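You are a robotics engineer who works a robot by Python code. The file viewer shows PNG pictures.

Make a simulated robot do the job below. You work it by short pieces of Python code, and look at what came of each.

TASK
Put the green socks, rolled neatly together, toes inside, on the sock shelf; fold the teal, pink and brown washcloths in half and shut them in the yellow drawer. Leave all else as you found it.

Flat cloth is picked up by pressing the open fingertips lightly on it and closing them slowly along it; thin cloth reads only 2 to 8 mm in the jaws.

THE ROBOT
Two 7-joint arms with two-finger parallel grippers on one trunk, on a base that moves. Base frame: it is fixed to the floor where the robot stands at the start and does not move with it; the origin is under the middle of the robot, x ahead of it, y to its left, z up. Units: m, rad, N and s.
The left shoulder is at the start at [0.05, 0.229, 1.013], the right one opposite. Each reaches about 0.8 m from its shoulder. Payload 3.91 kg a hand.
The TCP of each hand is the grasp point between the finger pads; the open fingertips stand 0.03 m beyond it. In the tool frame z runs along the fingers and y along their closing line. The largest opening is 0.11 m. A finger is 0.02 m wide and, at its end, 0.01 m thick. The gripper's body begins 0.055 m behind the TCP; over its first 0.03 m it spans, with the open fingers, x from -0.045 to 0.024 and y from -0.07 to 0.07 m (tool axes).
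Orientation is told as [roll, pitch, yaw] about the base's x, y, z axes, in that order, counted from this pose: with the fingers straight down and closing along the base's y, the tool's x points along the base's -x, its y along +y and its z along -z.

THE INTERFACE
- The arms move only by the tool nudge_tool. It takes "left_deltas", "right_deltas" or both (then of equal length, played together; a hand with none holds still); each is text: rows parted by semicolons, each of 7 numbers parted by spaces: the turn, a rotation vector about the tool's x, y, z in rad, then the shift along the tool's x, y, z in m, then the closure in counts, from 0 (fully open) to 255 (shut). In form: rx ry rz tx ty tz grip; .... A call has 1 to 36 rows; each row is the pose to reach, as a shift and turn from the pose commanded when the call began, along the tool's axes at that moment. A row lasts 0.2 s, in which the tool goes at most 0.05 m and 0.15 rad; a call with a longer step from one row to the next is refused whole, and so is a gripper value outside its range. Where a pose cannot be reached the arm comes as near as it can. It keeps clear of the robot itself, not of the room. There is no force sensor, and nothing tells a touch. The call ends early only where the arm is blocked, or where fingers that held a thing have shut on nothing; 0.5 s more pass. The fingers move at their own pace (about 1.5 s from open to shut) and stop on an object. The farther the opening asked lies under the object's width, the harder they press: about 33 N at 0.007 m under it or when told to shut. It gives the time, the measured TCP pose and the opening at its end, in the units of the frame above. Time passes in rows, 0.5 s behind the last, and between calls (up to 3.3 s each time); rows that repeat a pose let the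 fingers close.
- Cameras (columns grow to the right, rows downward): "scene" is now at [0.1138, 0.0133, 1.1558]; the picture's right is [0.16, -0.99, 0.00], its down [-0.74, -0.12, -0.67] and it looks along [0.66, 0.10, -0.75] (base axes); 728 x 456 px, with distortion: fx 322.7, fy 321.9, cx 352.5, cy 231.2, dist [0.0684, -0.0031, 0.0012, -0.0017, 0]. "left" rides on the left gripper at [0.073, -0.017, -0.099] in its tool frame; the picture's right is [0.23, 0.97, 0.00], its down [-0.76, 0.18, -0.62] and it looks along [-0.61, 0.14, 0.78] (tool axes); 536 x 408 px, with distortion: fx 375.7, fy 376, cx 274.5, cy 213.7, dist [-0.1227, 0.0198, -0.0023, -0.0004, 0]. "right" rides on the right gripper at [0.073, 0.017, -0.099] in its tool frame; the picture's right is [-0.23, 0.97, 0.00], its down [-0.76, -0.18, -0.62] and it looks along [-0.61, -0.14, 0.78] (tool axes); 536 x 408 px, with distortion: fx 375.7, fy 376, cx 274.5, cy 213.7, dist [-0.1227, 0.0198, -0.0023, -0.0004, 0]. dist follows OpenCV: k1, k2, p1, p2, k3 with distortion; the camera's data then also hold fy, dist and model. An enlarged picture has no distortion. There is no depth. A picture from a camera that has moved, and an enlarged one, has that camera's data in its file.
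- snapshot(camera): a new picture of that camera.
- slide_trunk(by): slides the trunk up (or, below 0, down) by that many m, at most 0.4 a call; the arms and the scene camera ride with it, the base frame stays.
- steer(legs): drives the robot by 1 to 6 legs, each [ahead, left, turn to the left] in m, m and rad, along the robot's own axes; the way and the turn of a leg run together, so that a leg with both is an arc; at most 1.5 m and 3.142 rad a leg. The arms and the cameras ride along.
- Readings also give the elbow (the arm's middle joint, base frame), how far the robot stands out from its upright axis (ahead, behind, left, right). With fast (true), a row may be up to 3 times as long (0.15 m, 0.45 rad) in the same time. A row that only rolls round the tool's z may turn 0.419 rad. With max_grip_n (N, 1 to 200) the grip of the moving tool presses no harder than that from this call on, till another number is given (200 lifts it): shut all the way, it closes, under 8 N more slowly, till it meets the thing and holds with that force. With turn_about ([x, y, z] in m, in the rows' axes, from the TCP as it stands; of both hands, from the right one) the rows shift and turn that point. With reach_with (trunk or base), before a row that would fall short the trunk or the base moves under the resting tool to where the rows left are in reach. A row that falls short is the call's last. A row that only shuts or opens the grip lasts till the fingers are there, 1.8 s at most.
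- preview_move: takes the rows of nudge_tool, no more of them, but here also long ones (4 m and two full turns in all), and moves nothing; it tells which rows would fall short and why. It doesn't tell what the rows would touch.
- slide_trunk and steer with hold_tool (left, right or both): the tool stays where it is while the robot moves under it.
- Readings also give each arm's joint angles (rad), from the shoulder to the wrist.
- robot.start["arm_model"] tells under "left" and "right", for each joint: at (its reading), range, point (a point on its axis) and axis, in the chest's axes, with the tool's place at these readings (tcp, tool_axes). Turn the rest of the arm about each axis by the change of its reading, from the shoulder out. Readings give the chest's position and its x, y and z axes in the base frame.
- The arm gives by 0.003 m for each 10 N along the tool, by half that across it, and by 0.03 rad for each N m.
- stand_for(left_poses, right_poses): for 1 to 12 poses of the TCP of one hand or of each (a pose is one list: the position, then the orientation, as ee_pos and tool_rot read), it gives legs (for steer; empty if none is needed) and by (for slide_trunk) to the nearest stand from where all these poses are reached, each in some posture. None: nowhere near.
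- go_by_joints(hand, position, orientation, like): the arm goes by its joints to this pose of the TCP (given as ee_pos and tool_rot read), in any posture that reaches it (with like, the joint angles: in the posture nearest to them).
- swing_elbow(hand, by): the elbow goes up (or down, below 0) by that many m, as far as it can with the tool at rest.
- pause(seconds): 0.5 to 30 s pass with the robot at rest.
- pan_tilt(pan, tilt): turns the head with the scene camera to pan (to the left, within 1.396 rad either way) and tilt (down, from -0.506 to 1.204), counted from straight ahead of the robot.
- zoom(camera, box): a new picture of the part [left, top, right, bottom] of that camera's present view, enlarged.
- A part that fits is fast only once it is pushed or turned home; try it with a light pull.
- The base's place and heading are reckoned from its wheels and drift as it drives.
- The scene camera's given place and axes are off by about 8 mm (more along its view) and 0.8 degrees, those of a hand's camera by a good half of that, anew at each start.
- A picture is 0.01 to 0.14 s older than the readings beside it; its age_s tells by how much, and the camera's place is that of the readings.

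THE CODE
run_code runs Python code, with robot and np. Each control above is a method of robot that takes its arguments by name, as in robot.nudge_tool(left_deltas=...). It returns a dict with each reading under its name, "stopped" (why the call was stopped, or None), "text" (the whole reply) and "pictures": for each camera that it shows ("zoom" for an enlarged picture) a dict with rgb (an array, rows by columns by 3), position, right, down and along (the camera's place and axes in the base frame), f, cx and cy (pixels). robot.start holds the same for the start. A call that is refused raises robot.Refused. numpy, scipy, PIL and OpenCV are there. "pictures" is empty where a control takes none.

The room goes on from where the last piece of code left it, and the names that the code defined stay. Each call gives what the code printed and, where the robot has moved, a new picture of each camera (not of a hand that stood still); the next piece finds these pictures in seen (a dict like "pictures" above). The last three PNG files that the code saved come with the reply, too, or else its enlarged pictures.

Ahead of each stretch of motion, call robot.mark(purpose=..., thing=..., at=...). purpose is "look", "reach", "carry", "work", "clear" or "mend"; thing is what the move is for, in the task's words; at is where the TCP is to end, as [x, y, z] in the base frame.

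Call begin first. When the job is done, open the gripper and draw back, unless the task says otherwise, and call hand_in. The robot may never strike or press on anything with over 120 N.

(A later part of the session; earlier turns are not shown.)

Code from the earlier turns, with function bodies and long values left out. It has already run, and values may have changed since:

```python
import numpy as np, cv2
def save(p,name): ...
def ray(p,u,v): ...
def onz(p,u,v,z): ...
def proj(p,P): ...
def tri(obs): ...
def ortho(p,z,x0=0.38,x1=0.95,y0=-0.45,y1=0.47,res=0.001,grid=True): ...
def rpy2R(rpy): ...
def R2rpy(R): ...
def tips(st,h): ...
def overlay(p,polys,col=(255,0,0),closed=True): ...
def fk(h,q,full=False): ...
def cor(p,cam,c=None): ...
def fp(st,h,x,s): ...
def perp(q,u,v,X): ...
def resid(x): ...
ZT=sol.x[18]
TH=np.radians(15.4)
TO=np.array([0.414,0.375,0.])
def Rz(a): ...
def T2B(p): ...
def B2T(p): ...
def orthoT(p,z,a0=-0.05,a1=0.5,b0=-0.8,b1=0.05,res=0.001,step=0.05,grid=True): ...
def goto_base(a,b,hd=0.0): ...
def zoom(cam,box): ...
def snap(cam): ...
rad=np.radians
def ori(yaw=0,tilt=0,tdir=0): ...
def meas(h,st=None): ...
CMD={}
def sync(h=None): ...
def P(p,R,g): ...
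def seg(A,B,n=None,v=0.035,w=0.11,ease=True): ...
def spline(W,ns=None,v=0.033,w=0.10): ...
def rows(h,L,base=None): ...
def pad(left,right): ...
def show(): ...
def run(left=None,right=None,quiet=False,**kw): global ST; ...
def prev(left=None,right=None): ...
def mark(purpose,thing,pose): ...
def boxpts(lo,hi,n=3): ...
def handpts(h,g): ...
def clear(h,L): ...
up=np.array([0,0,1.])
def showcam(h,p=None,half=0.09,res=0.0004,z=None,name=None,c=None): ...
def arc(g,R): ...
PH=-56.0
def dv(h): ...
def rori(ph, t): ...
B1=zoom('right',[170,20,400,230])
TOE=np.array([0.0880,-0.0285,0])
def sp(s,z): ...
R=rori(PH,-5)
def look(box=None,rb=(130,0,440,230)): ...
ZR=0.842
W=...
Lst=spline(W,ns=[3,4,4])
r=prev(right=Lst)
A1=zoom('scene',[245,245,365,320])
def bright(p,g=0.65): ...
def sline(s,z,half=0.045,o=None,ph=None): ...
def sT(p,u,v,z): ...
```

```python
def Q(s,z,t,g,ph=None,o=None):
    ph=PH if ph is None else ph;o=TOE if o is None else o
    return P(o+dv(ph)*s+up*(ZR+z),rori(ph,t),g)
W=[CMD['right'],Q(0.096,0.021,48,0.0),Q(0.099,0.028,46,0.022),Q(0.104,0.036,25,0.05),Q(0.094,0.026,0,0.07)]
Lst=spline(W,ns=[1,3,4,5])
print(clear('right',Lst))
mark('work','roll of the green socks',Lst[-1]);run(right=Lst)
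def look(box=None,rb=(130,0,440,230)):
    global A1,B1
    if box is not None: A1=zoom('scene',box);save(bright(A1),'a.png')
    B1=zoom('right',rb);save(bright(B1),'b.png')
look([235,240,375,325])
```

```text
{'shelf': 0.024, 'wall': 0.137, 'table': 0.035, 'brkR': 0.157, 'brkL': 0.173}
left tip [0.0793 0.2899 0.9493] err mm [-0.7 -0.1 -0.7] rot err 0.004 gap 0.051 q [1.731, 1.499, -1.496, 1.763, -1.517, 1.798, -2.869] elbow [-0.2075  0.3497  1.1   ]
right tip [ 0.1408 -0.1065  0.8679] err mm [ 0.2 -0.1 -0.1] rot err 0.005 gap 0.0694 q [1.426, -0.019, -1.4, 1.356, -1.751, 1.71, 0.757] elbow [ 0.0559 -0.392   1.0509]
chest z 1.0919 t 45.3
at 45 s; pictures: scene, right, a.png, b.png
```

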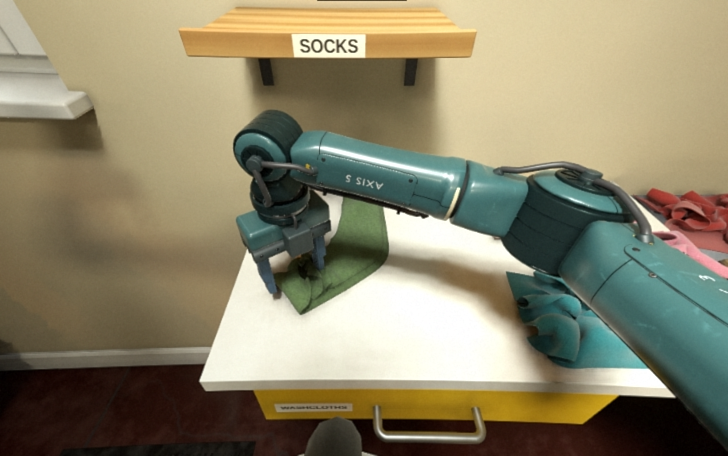

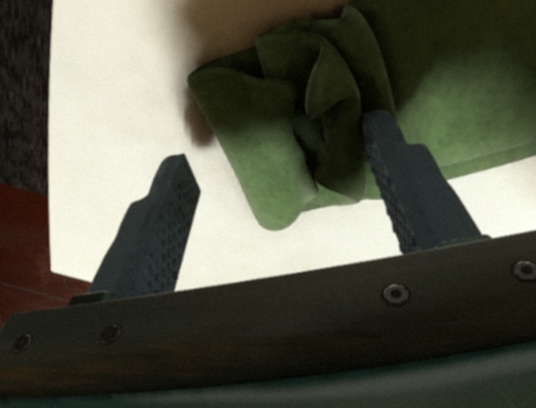

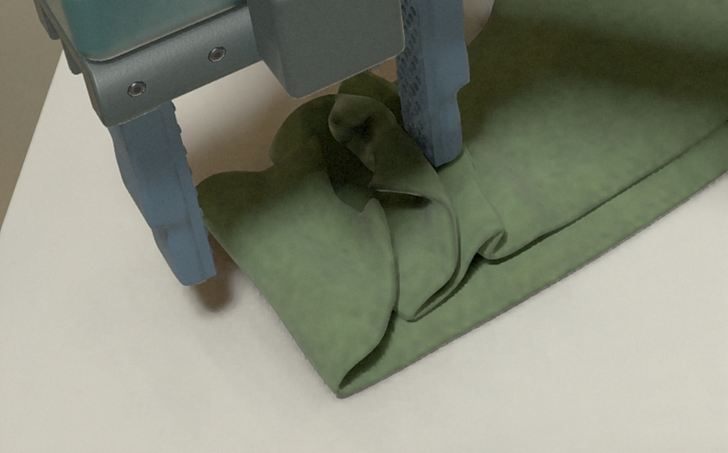

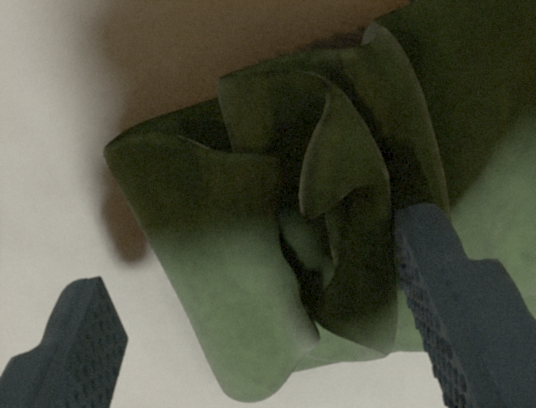

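```python
DR=np.array([-0.0055,-0.0068,0.0087])  # told(right arm) - scene frame
def orthoS(p,z,o,ph,s0,s1,k=0.08,res=0.0003,step=0.02,g=0.65):
    ss=np.arange(s0,s1,res);ks=np.arange(k,-k,-res)
    K,S=np.meshgrid(ks,ss,indexing='ij')
    Pt=o[None,:]*[1,1,0]+S.ravel()[:,None]*dv(ph)+K.ravel()[:,None]*dv(ph+90)+up*z
    uv=proj(p,Pt@Rz(TH).T+TO).reshape(*S.shape,2).astype(np.float32)
    im=bright(cv2.remap(p['rgb'],uv[...,0],uv[...,1],cv2.INTER_CUBIC),g).copy();ov=im.copy();tx=[]
    for x in np.arange(np.ceil(s0/step)*step,s1,step):
        j=int(round((x-s0)/res));cv2.line(ov,(j,0),(j,im.shape[0]),(0,0,255),1);tx.append(('%.2f'%x,(j+2,10)))
    for y in np.arange(np.ceil(-k/step)*step,k,step):
        i=int(round((k-y)/res));cv2.line(ov,(0,i),(im.shape[1],i),(0,0,255),1);tx.append(('%.2f'%y,(0,i-2)))
    im=cv2.addWeighted(im,0.78,ov,0.22,0)
    for t,oo in tx:cv2.putText(im,t,oo,0,0.35,(255,255,0),1,cv2.LINE_AA)
    return im
def both(s0,s1,h=0.006,o=None,ph=None,name='c.png',k=0.08):
    o=TOE if o is None else o;ph=PH if ph is None else ph
    save(np.hstack([orthoS(A1,ZT+h,o-DR,ph,s0,s1,k),orthoS(cor(seen['right'],'right'),ZR+h,o,ph,s0,s1,k)]),name)
both(0.03,0.19)
save(bright(zoom('scene',[270,255,345,318])),'a.png')
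save(bright(zoom('right',[220,0,420,200]),0.5),'b.png')
```

```text
at 45 s; pictures: c.png, a.png, b.png
```

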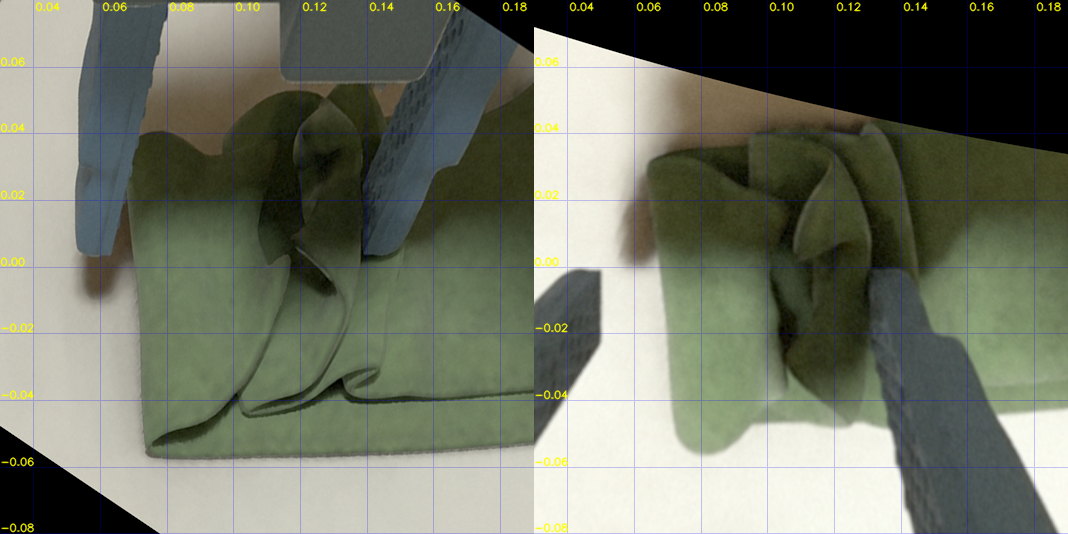

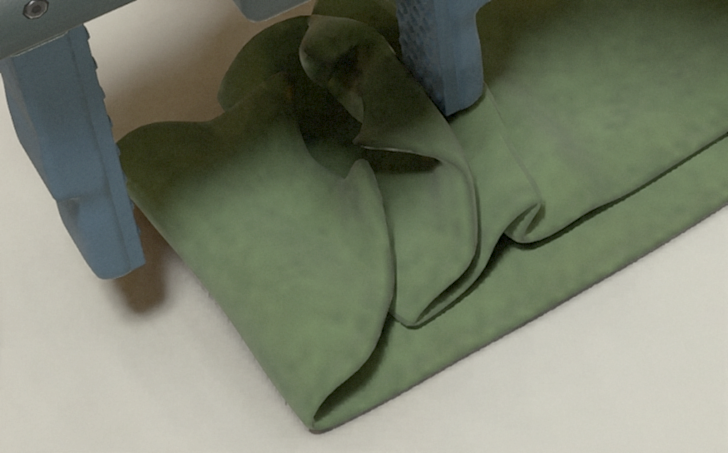

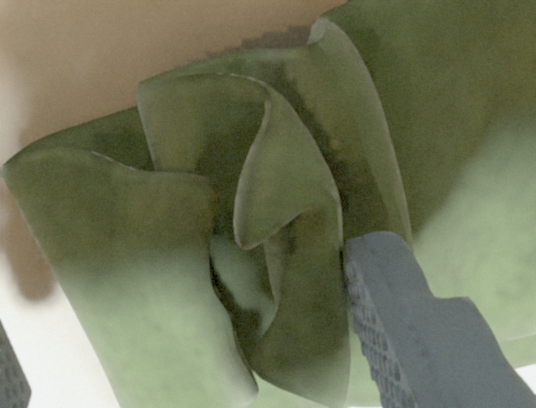

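```python
TOE=TOE+dv(PH+90)*(-0.004)
W=[CMD['right'],Q(0.099,0.016,-3,0.07),Q(0.099,0.0055,-4,0.07)]
Lst=spline(W,ns=[2,2])+[Q(0.064+g/2,0.0082-(g/2+.005)*0.07,-4,g) for g in (0.064,0.058,0.052,0.046,0.040,0.036)]
mark('work','roll of the green socks',Lst[-1]);run(right=Lst)
look([245,245,365,320]);both(0.03,0.19)
```

```text
left tip [0.0794 0.2898 0.9493] err mm [-0.6 -0.2 -0.7] rot err 0.004 gap 0.051 q [1.731, 1.499, -1.496, 1.763, -1.517, 1.796, -2.869] elbow [-0.2075  0.3497  1.1   ]
right tip [ 0.1303 -0.0984  0.8479] err mm [-0.2  0.3 -0.7] rot err 0.003 gap 0.036 q [1.412, -0.063, -1.459, 1.365, -1.803, 1.705, 0.812] elbow [ 0.0537 -0.3777  1.045 ]
chest z 1.0919 t 47.8
at 48 s; pictures: scene, right, a.png, b.png, c.png
```

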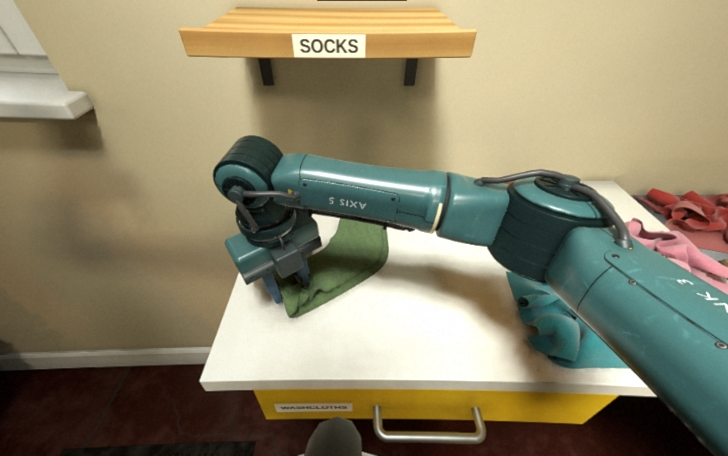

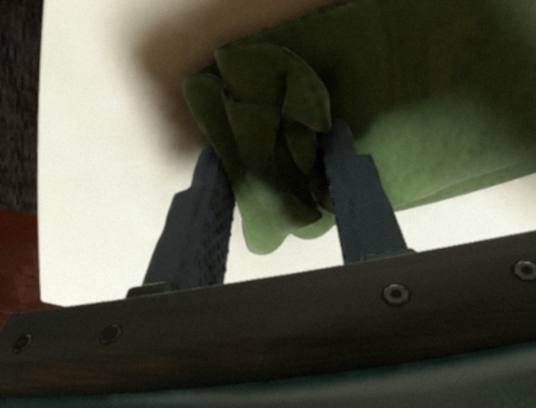

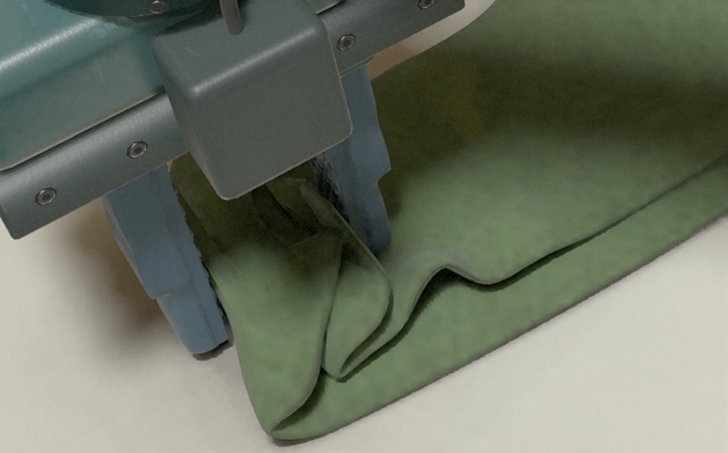

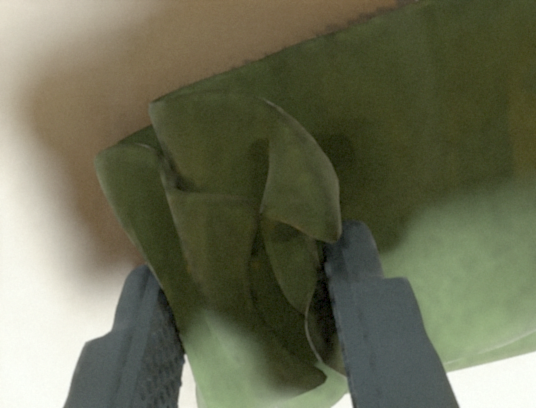

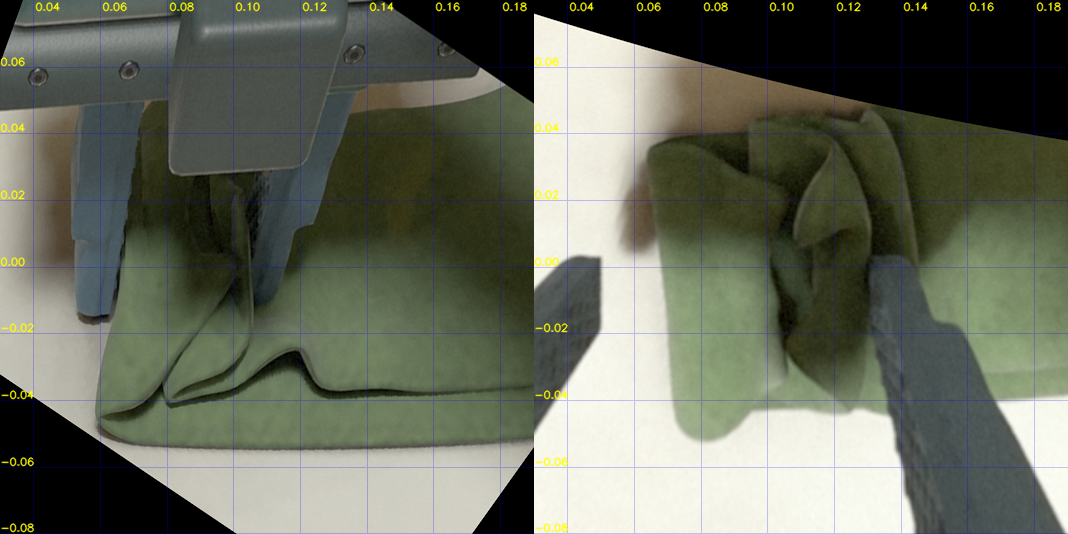

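```python
def both(s0,s1,h=0.006,o=None,ph=None,name='c.png',k=0.08):
    o=TOE if o is None else o;ph=PH if ph is None else ph
    save(np.hstack([orthoS(A1,ZT+h,o-DR,ph,s0,s1,k),orthoS(snap('right'),ZR+h,o,ph,s0,s1,k)]),name)
def QF(sf,zf,t,g,gc=None,**k):  # by the front finger's inner tip edge
    q=Q(sf-g/2*np.cos(rad(t)),zf+g/2*np.sin(rad(t)),t,g,**k);return (q[0],q[1],g if gc is None else gc)
def QB(sb,zb,t,g,gc=None,**k):  # by the rear finger's inner tip edge
    q=Q(sb+g/2*np.cos(rad(t)),zb-g/2*np.sin(rad(t)),t,g,**k);return (q[0],q[1],g if gc is None else gc)
Lst=[QF(0.100,0.0078,-5,0.031),QF(0.100,0.0075,-4,0.026),QF(0.100,0.0078,0,0.021),QF(0.100,0.0085,6,0.016),QF(0.100,0.0095,12,0.0135)]
mark('work','roll of the green socks',Lst[-1]);run(right=Lst)
look([245,245,365,320])
```

```text
left tip [0.0792 0.29   0.9493] err mm [-0.8 -0.  -0.7] rot err 0.004 gap 0.051 q [1.731, 1.499, -1.496, 1.763, -1.517, 1.796, -2.869] elbow [-0.2075  0.3497  1.1   ]
right tip [ 0.1373 -0.1082  0.8526] err mm [ 0.4 -0.  -0.3] rot err 0.004 gap 0.0136 q [1.333, 0.079, -1.33, 1.382, -1.679, 1.606, 0.674] elbow [ 0.0517 -0.4221  1.0229]
chest z 1.0919 t 49.5
at 50 s; pictures: scene, right, a.png, b.png
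```

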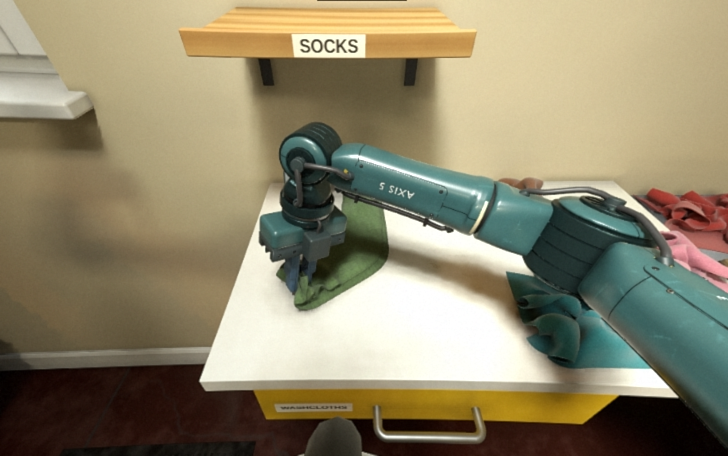

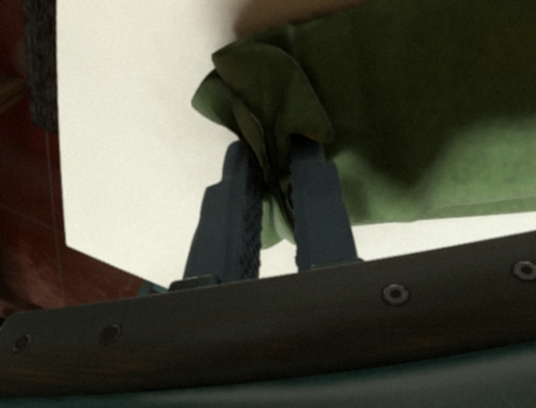

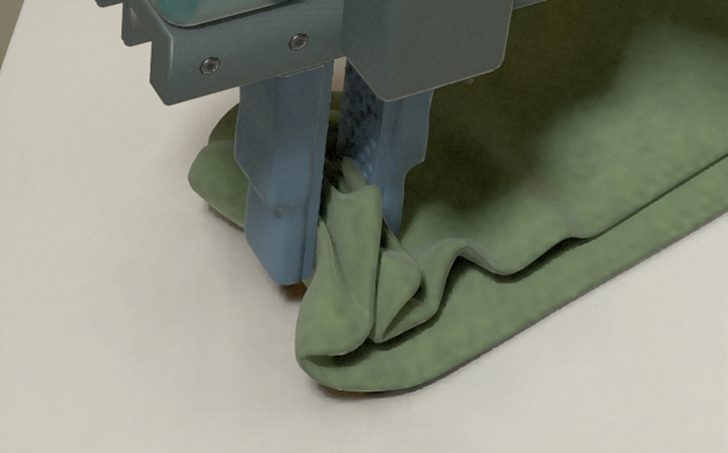

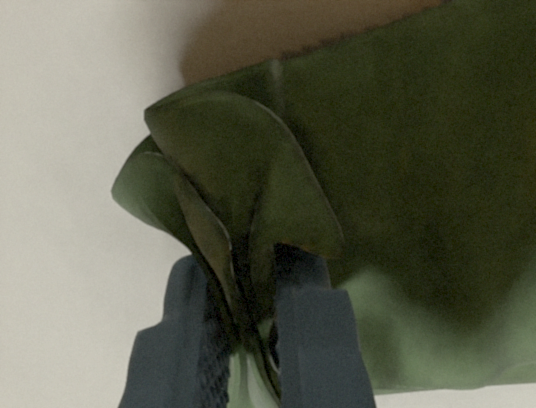

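```python
W=[CMD['right'],Q(0.094,0.014,20,0.007),Q(0.094,0.020,38,0.007),Q(0.097,0.019,52,0.007)]
Lst=spline(W,ns=[2,3,3])
print(clear('right',Lst))
mark('work','roll of the green socks',Lst[-1]);run(right=Lst)
look([245,245,365,320]);save(bright(A1),'a.png')
```

```text
{'shelf': 0.047, 'wall': 0.137, 'table': 0.025, 'brkR': 0.155, 'brkL': 0.181}
left tip [0.0792 0.29   0.9493] err mm [-0.8 -0.  -0.7] rot err 0.004 gap 0.051 q [1.731, 1.499, -1.496, 1.763, -1.517, 1.796, -2.869] elbow [-0.2075  0.3497  1.1   ]
right tip [ 0.1391 -0.1109  0.8606] err mm [ 0.2  0.3 -0.4] rot err 0.001 gap 0.0088 q [1.075, 0.202, -1.049, 1.222, -1.299, 1.497, 0.284] elbow [ 0.024  -0.463   0.9551]
chest z 1.0919 t 51.6
at 52 s; pictures: scene, right, b.png, a.png
```

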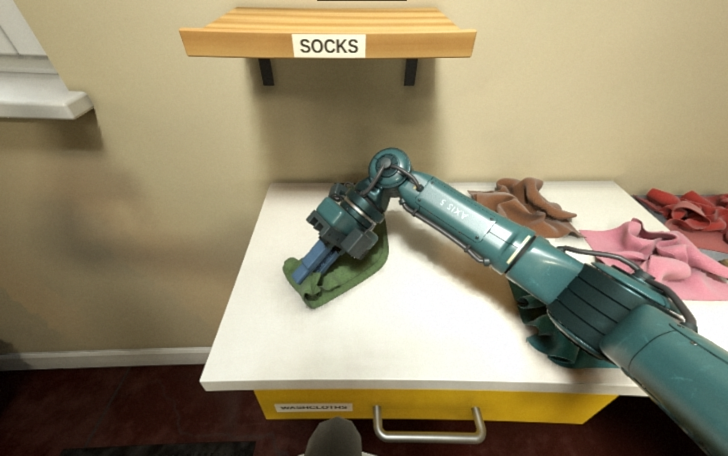

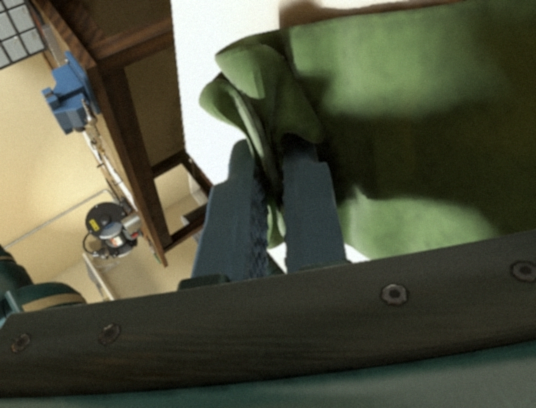

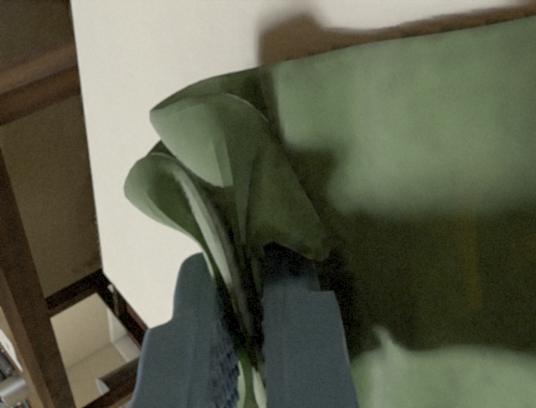

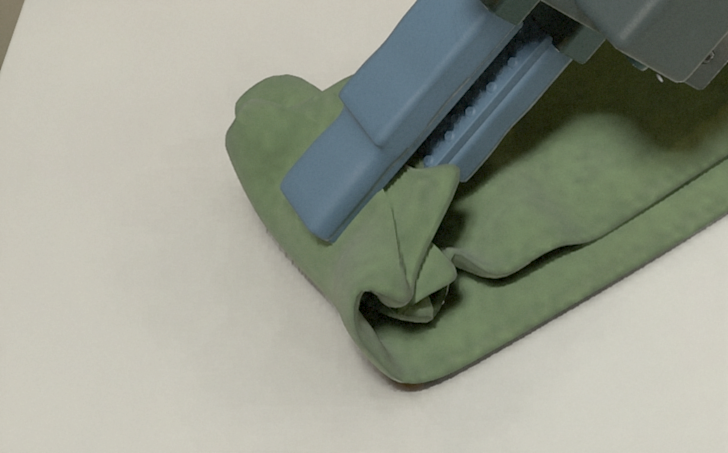

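```python
W=[CMD['right'],QB(0.101,0.028,41,0.020),QB(0.108,0.027,25,0.032),QB(0.113,0.021,10,0.040),QB(0.104,0.034,0,0.046),QB(0.078,0.022,-8,0.056)]
Lst=spline(W,ns=[3,3,3,2,3])
print(clear('right',Lst))
mark('work','roll of the green socks',Lst[-1]);run(right=Lst,quiet=True)
r=robot.slide_trunk(by=0.06,hold_tool='right');ST=r;print(r['stopped']);sync('left');show()
look([255,205,375,295]);both(0.05,0.21)
```

```text
{'shelf': 0.034, 'wall': 0.138, 'table': 0.033, 'brkR': 0.156, 'brkL': 0.176}
None
left tip [0.0793 0.2902 1.009 ] err mm [0. 0. 0.] rot err 0.000 gap 0.051 q [1.826, 1.499, -1.595, 1.763, -1.51, 1.791, -2.871] elbow [-0.2075  0.3499  1.161 ]
right tip [ 0.1438 -0.118   0.8666] err mm [-0.   0.4 -1.3] rot err 0.006 gap 0.0558 q [1.361, -0.042, -1.527, 1.349, -1.885, 1.669, 0.787] elbow [ 0.0507 -0.3843  1.0879]
chest z 1.1512 t 56.4
at 56 s; pictures: scene, right, left, a.png, b.png, c.png
```

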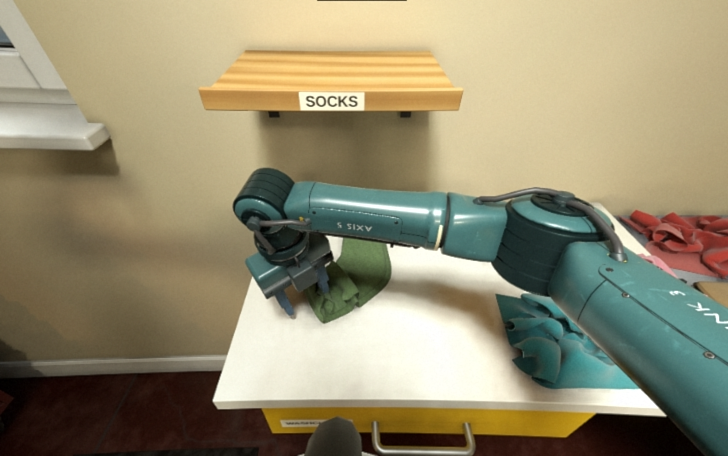

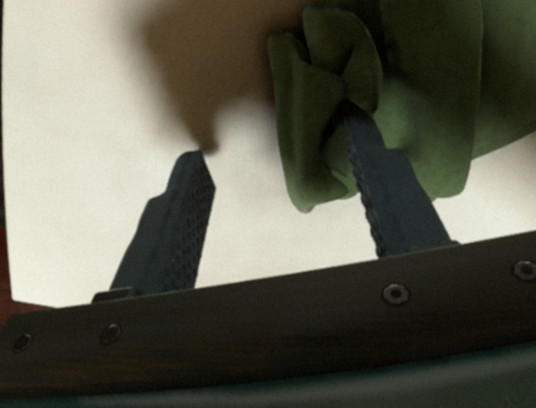

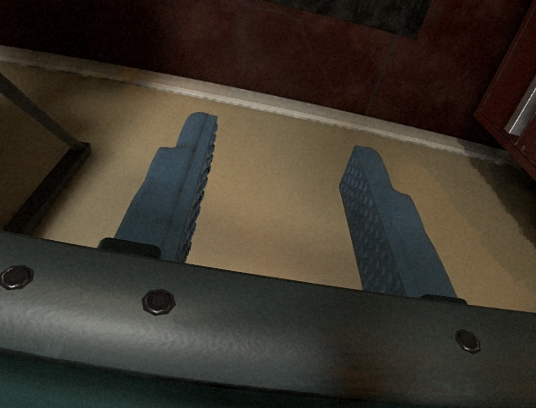

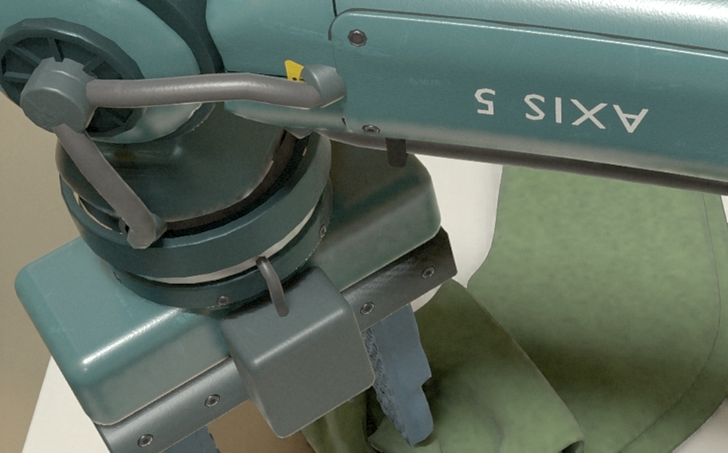

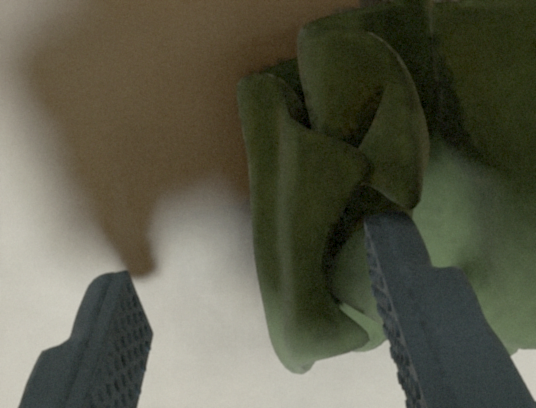

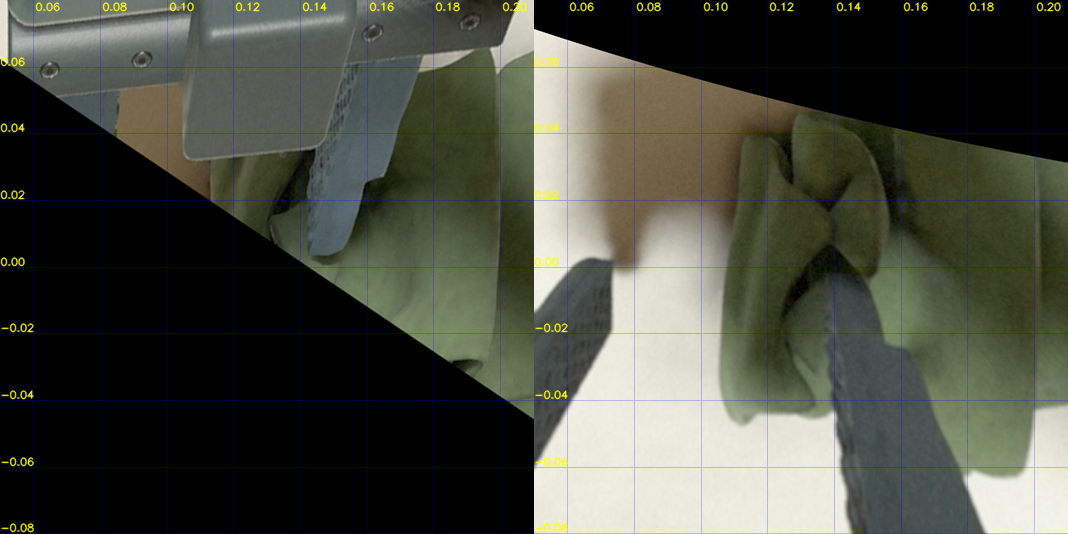

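```python
A1=zoom('scene',[280,255,400,330]);save(bright(A1),'a.png')
B1=zoom('right',[240,0,536,230]);save(bright(B1,0.55),'b.png')
both(0.08,0.26)
```

```text
at 56 s; pictures: a.png, b.png, c.png
```

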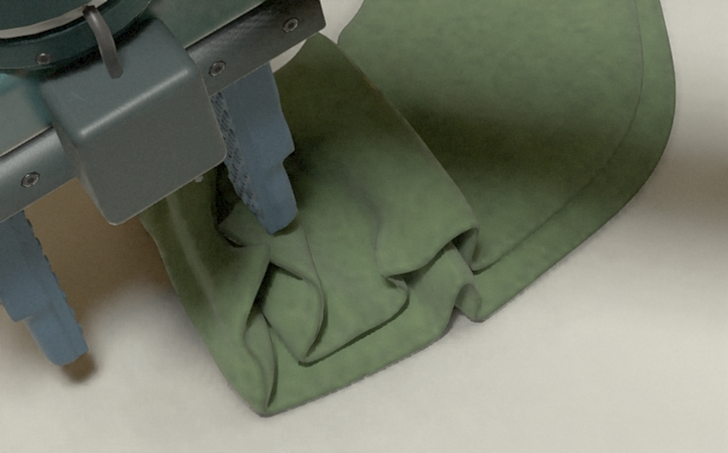

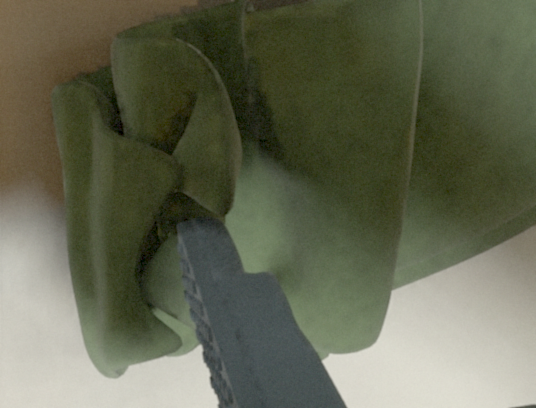

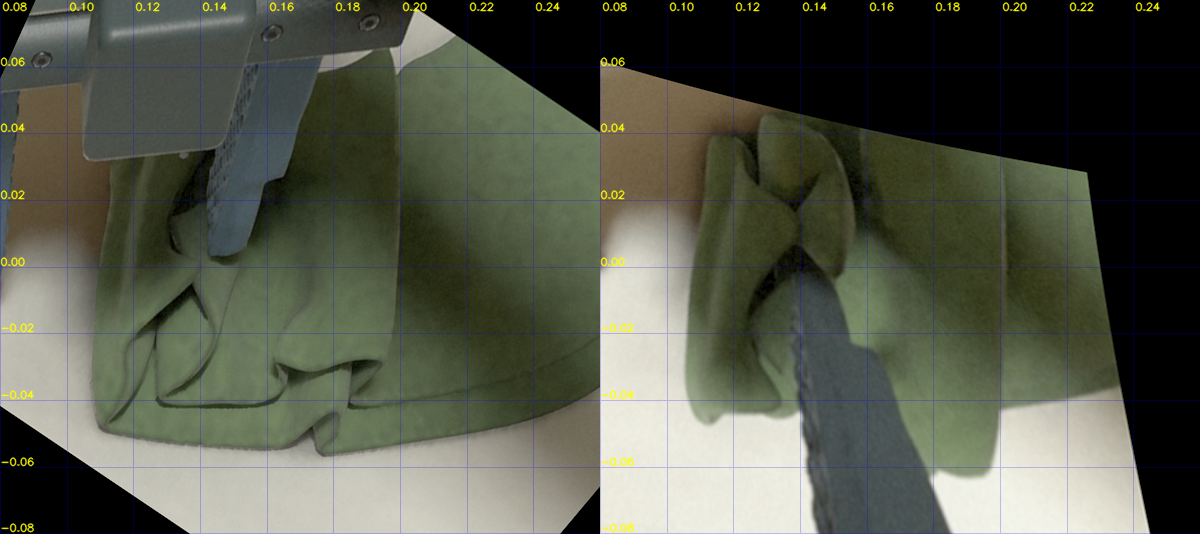

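```python
W=[CMD['right'],QF(0.144,0.026,-8,0.046),QF(0.144,0.0078,-7,0.045)]
Lst=spline(W,ns=[2,3])+[QF(0.144,0.0075,-8,g) for g in (0.039,0.033,0.027,0.021,0.015)]+[QF(0.144,0.0075,-8,0.009,0.0)]
Lst+=[Lst[-1]]
mark('mend','roll of the green socks',Lst[-1]);run(right=Lst)
look([280,255,400,330])
```

```text
left tip [0.0793 0.2901 1.0093] err mm [-0.1 -0.1  0.3] rot err 0.002 gap 0.051 q [1.826, 1.499, -1.593, 1.763, -1.51, 1.792, -2.871] elbow [-0.2075  0.3499  1.161 ]
right tip [ 0.1623 -0.1459  0.8488] err mm [-0.4  0.6 -0.1] rot err 0.005 gap 0.0071 q [1.342, 0.03, -1.548, 1.351, -1.902, 1.627, 0.73] elbow [ 0.051  -0.4061  1.081 ]
chest z 1.1511 t 58.9
at 59 s; pictures: scene, right, a.png, b.png
```

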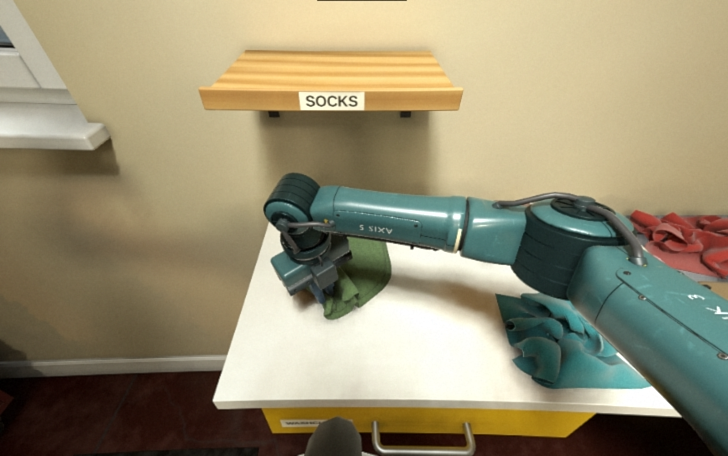

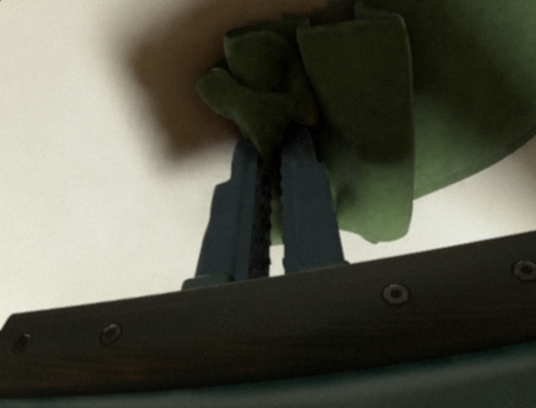

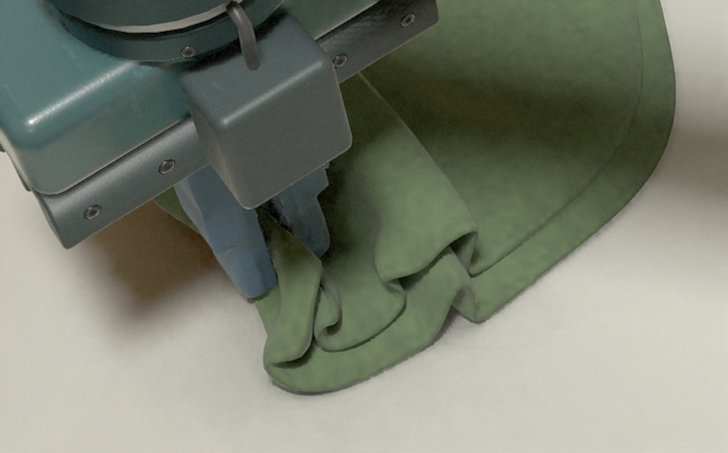

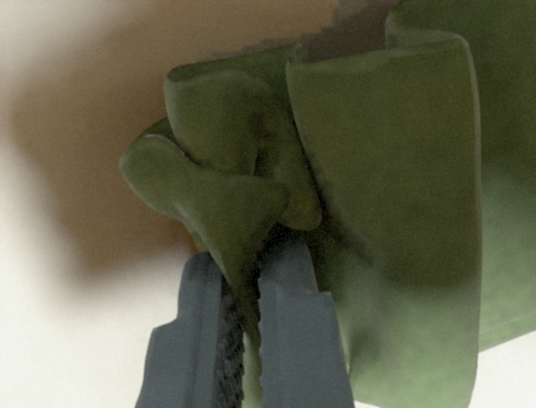

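```python
W=[CMD['right'],Q(0.128,0.020,-14,0),Q(0.095,0.024,-25,0),Q(0.060,0.024,-25,0)]
Lst=spline(W,ns=[3,4,4])
print(clear('right',Lst))
mark('mend','roll of the green socks',Lst[-1]);run(right=Lst)
look([255,250,400,340],(160,0,536,260));both(0.02,0.22)
```

```text
{'shelf': 0.065, 'wall': 0.192, 'table': 0.08, 'brkR': 0.263, 'brkL': 0.184}
left tip [0.0793 0.2902 1.0093] err mm [-0.   0.   0.3] rot err 0.002 gap 0.051 q [1.826, 1.499, -1.593, 1.763, -1.51, 1.792, -2.871] elbow [-0.2075  0.3499  1.161 ]
right tip [ 0.1177 -0.08    0.8656] err mm [-0.5  0.5 -0.4] rot err 0.004 gap 0.0071 q [1.395, -0.323, -1.67, 1.187, -1.972, 1.815, 0.909] elbow [ 0.0315 -0.3001  1.0992]
chest z 1.1512 t 61.5
at 62 s; pictures: scene, right, a.png, b.png, c.png
```

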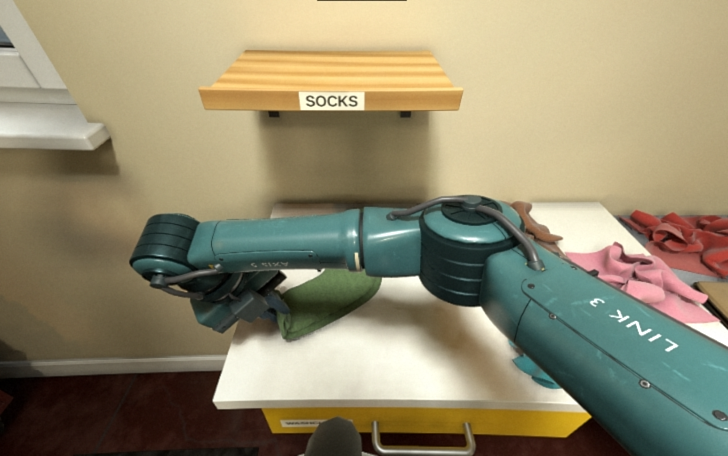

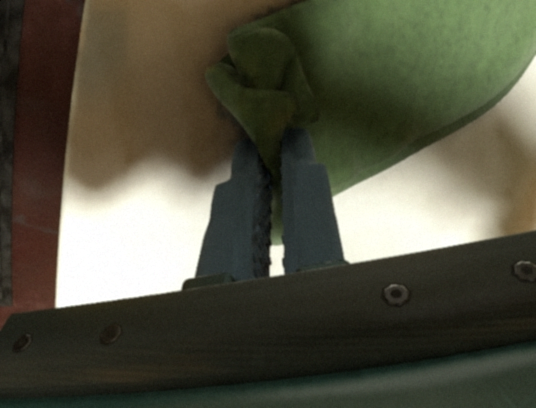

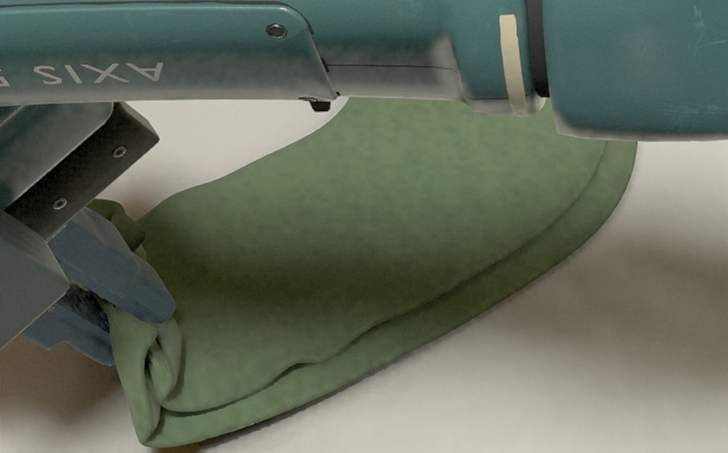

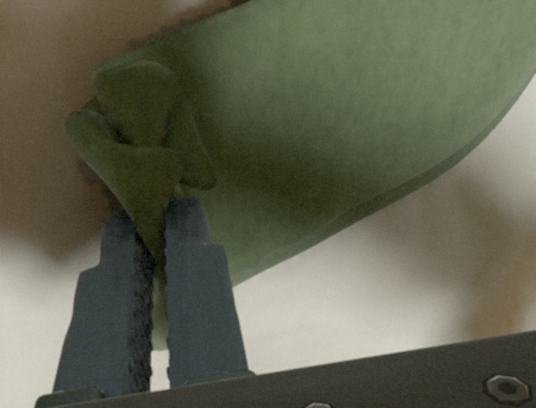

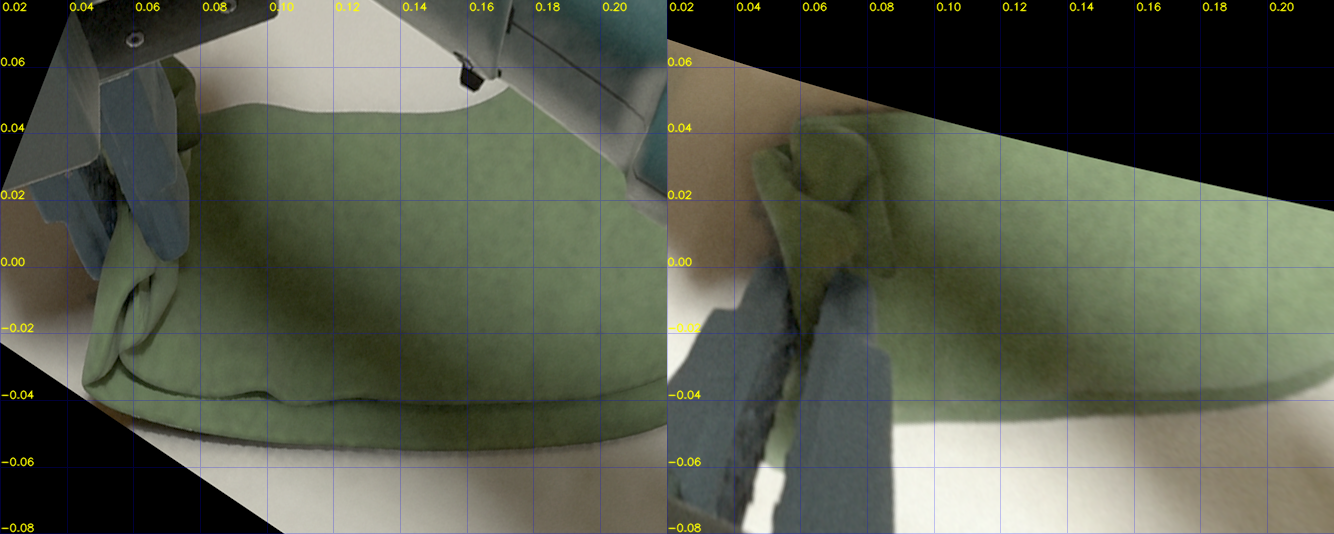

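```python
def back(pose,d,g=None):return P(pose[0]-pose[1][:,2]*d,pose[1],pose[2] if g is None else g)
e=Q(0.090,0.025,50,0)
W=[CMD['right'],Q(0.062,0.034,0,0),Q(0.076,0.036,28,0),e]
Lst=spline(W,ns=[4,4,4])
o1=QF(0.0935,0.0225,50,0.022)
Lst+=[o1]+seg(o1,back(o1,0.036,0.028),n=4)
print(clear('right',Lst))
mark('work','roll of the green socks',Lst[-1]);run(right=Lst)
look([265,250,395,335],(60,0,460,260));both(0.02,0.22)
```

```text
{'shelf': 0.036, 'wall': 0.129, 'table': 0.035, 'brkR': 0.14, 'brkL': 0.18}
left tip [0.0794 0.2901 1.0093] err mm [ 0.  -0.1  0.3] rot err 0.002 gap 0.051 q [1.826, 1.499, -1.593, 1.763, -1.51, 1.792, -2.871] elbow [-0.2075  0.3499  1.161 ]
right tip [ 0.1482 -0.1249  0.8956] err mm [-0.3  0.3 -0.4] rot err 0.004 gap 0.0269 q [1.061, 0.216, -1.063, 1.183, -1.328, 1.499, 0.23] elbow [ 0.0209 -0.4663  1.01  ]
chest z 1.1512 t 65.4
at 66 s; pictures: scene, right, a.png, b.png, c.png
```

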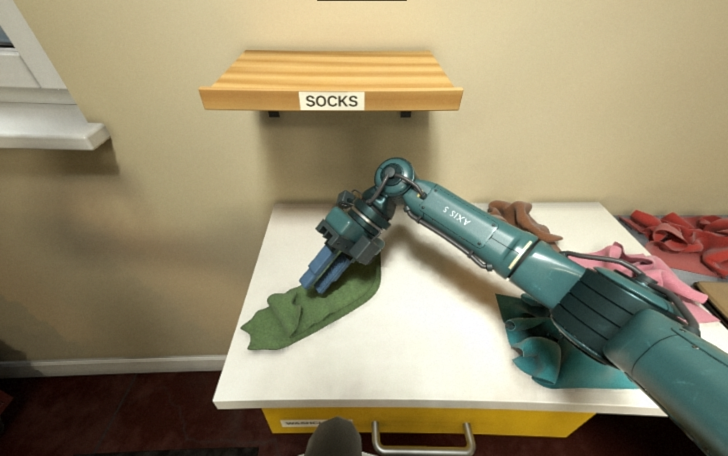

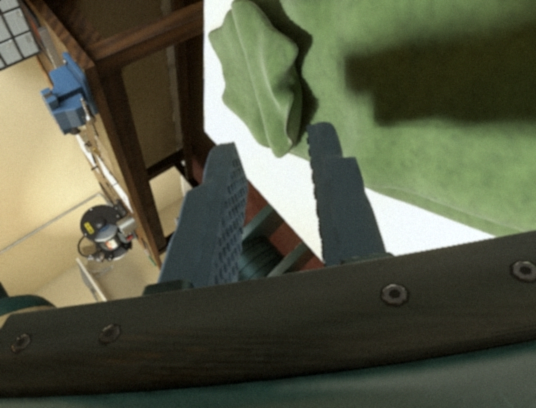

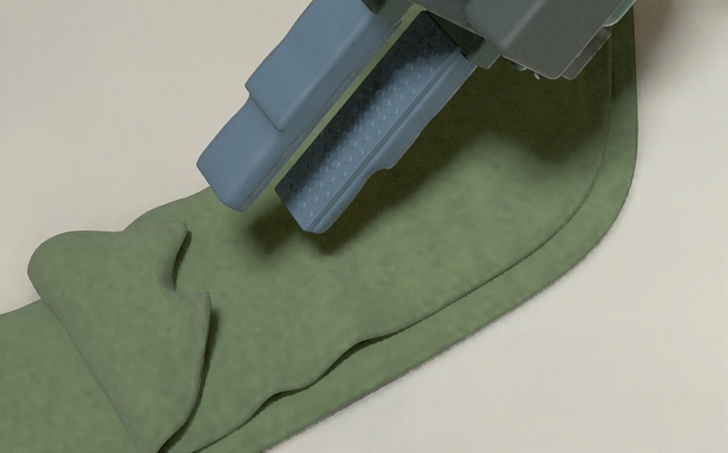

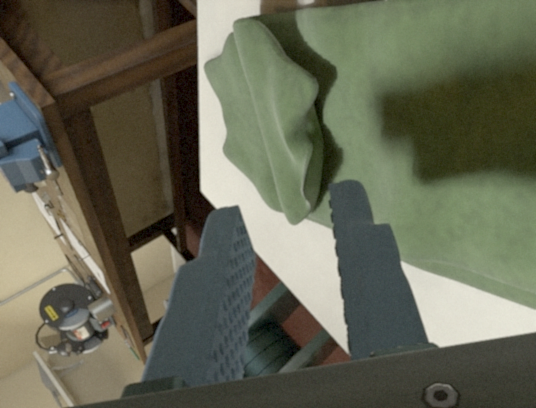

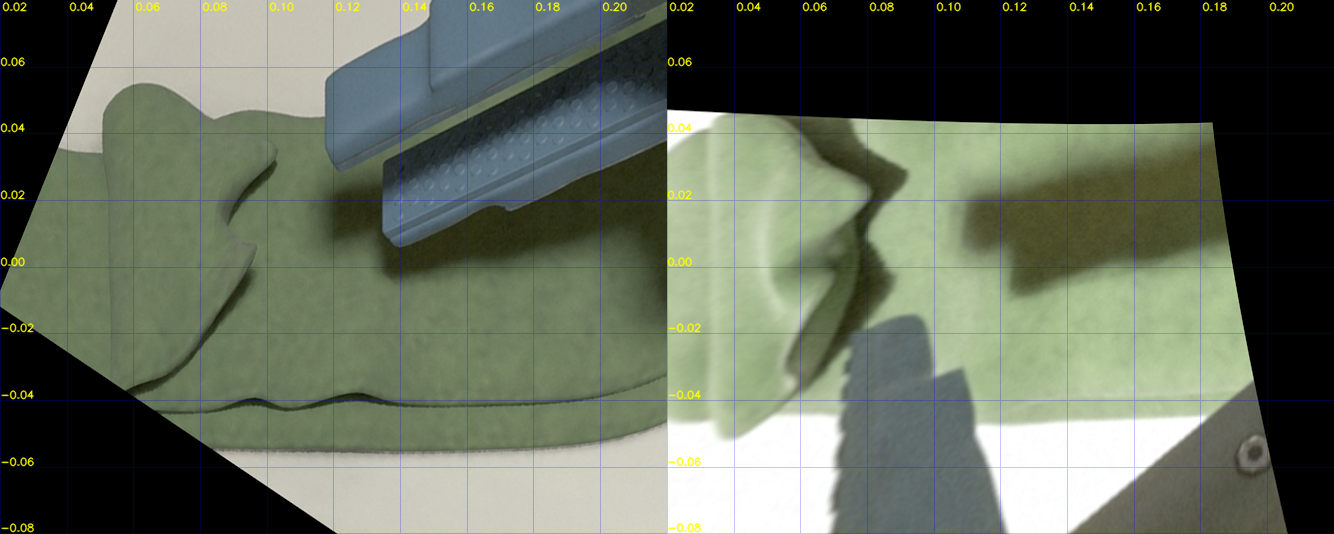

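```python
A1=zoom('scene',[225,250,395,360]);save(bright(A1),'a.png')
save(bright(zoom('scene',[232,280,322,355])),'b.png')
save(orthoS(A1,ZT+0.005,TOE-DR,PH,-0.06,0.26,0.09,0.0004),'c.png')
```

```text
at 66 s; pictures: a.png, b.png, c.png
```

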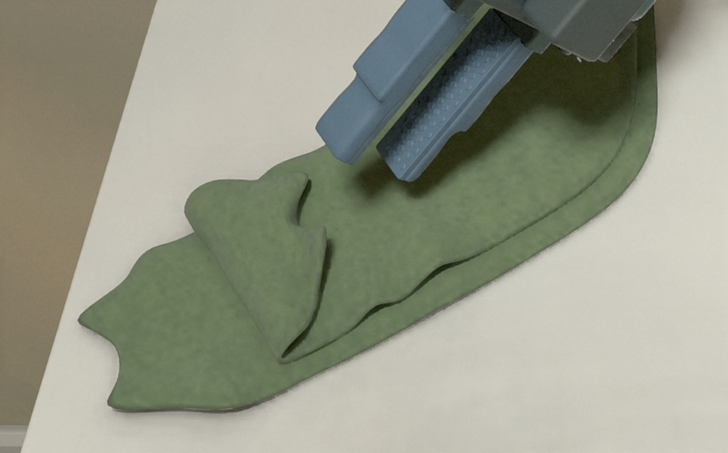

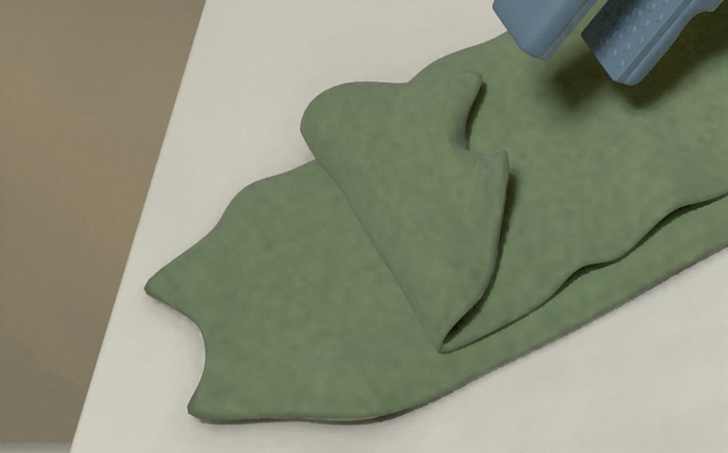

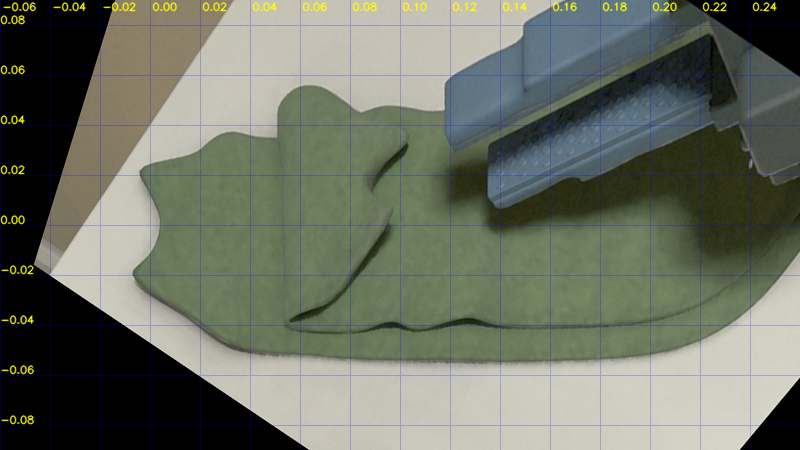

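```python
O2=TOE+dv(PH+90)*0.005
W=[CMD['right'],Q(0.06,0.045,22,0.033,o=O2),Q(0.017,0.022,0,0.035,o=O2),QF(0.031,0.0012,-3,0.035,o=O2)]
Lst=spline(W,ns=[5,5,4])+[QF(0.031,0.0012,-3,g,o=O2) for g in (0.029,0.023,0.017,0.012)]+[QF(0.031,0.0012,-3,0.004,0.0,o=O2)]
Lst+=[Lst[-1]]
print(clear('right',Lst))
mark('mend','toe of the lower green sock',Lst[-1]);run(right=Lst)
look([232,280,322,355])
```

```text
{'shelf': 0.026, 'wall': 0.139, 'table': 0.074, 'brkR': 0.158, 'brkL': 0.174}
left tip [0.0792 0.2902 1.0093] err mm [-0.2 -0.   0.3] rot err 0.002 gap 0.051 q [1.824, 1.499, -1.595, 1.763, -1.511, 1.789, -2.871] elbow [-0.2088  0.35    1.1619]
right tip [ 0.1044 -0.0511  0.8437] err mm [-0.7  0.9  0.6] rot err 0.003 gap 0.0031 q [1.3, -0.201, -1.545, 1.239, -1.885, 1.599, 0.843] elbow [ 0.0379 -0.3364  1.0719]
chest z 1.152 t 69.6
at 70 s; pictures: scene, right, a.png, b.png
```

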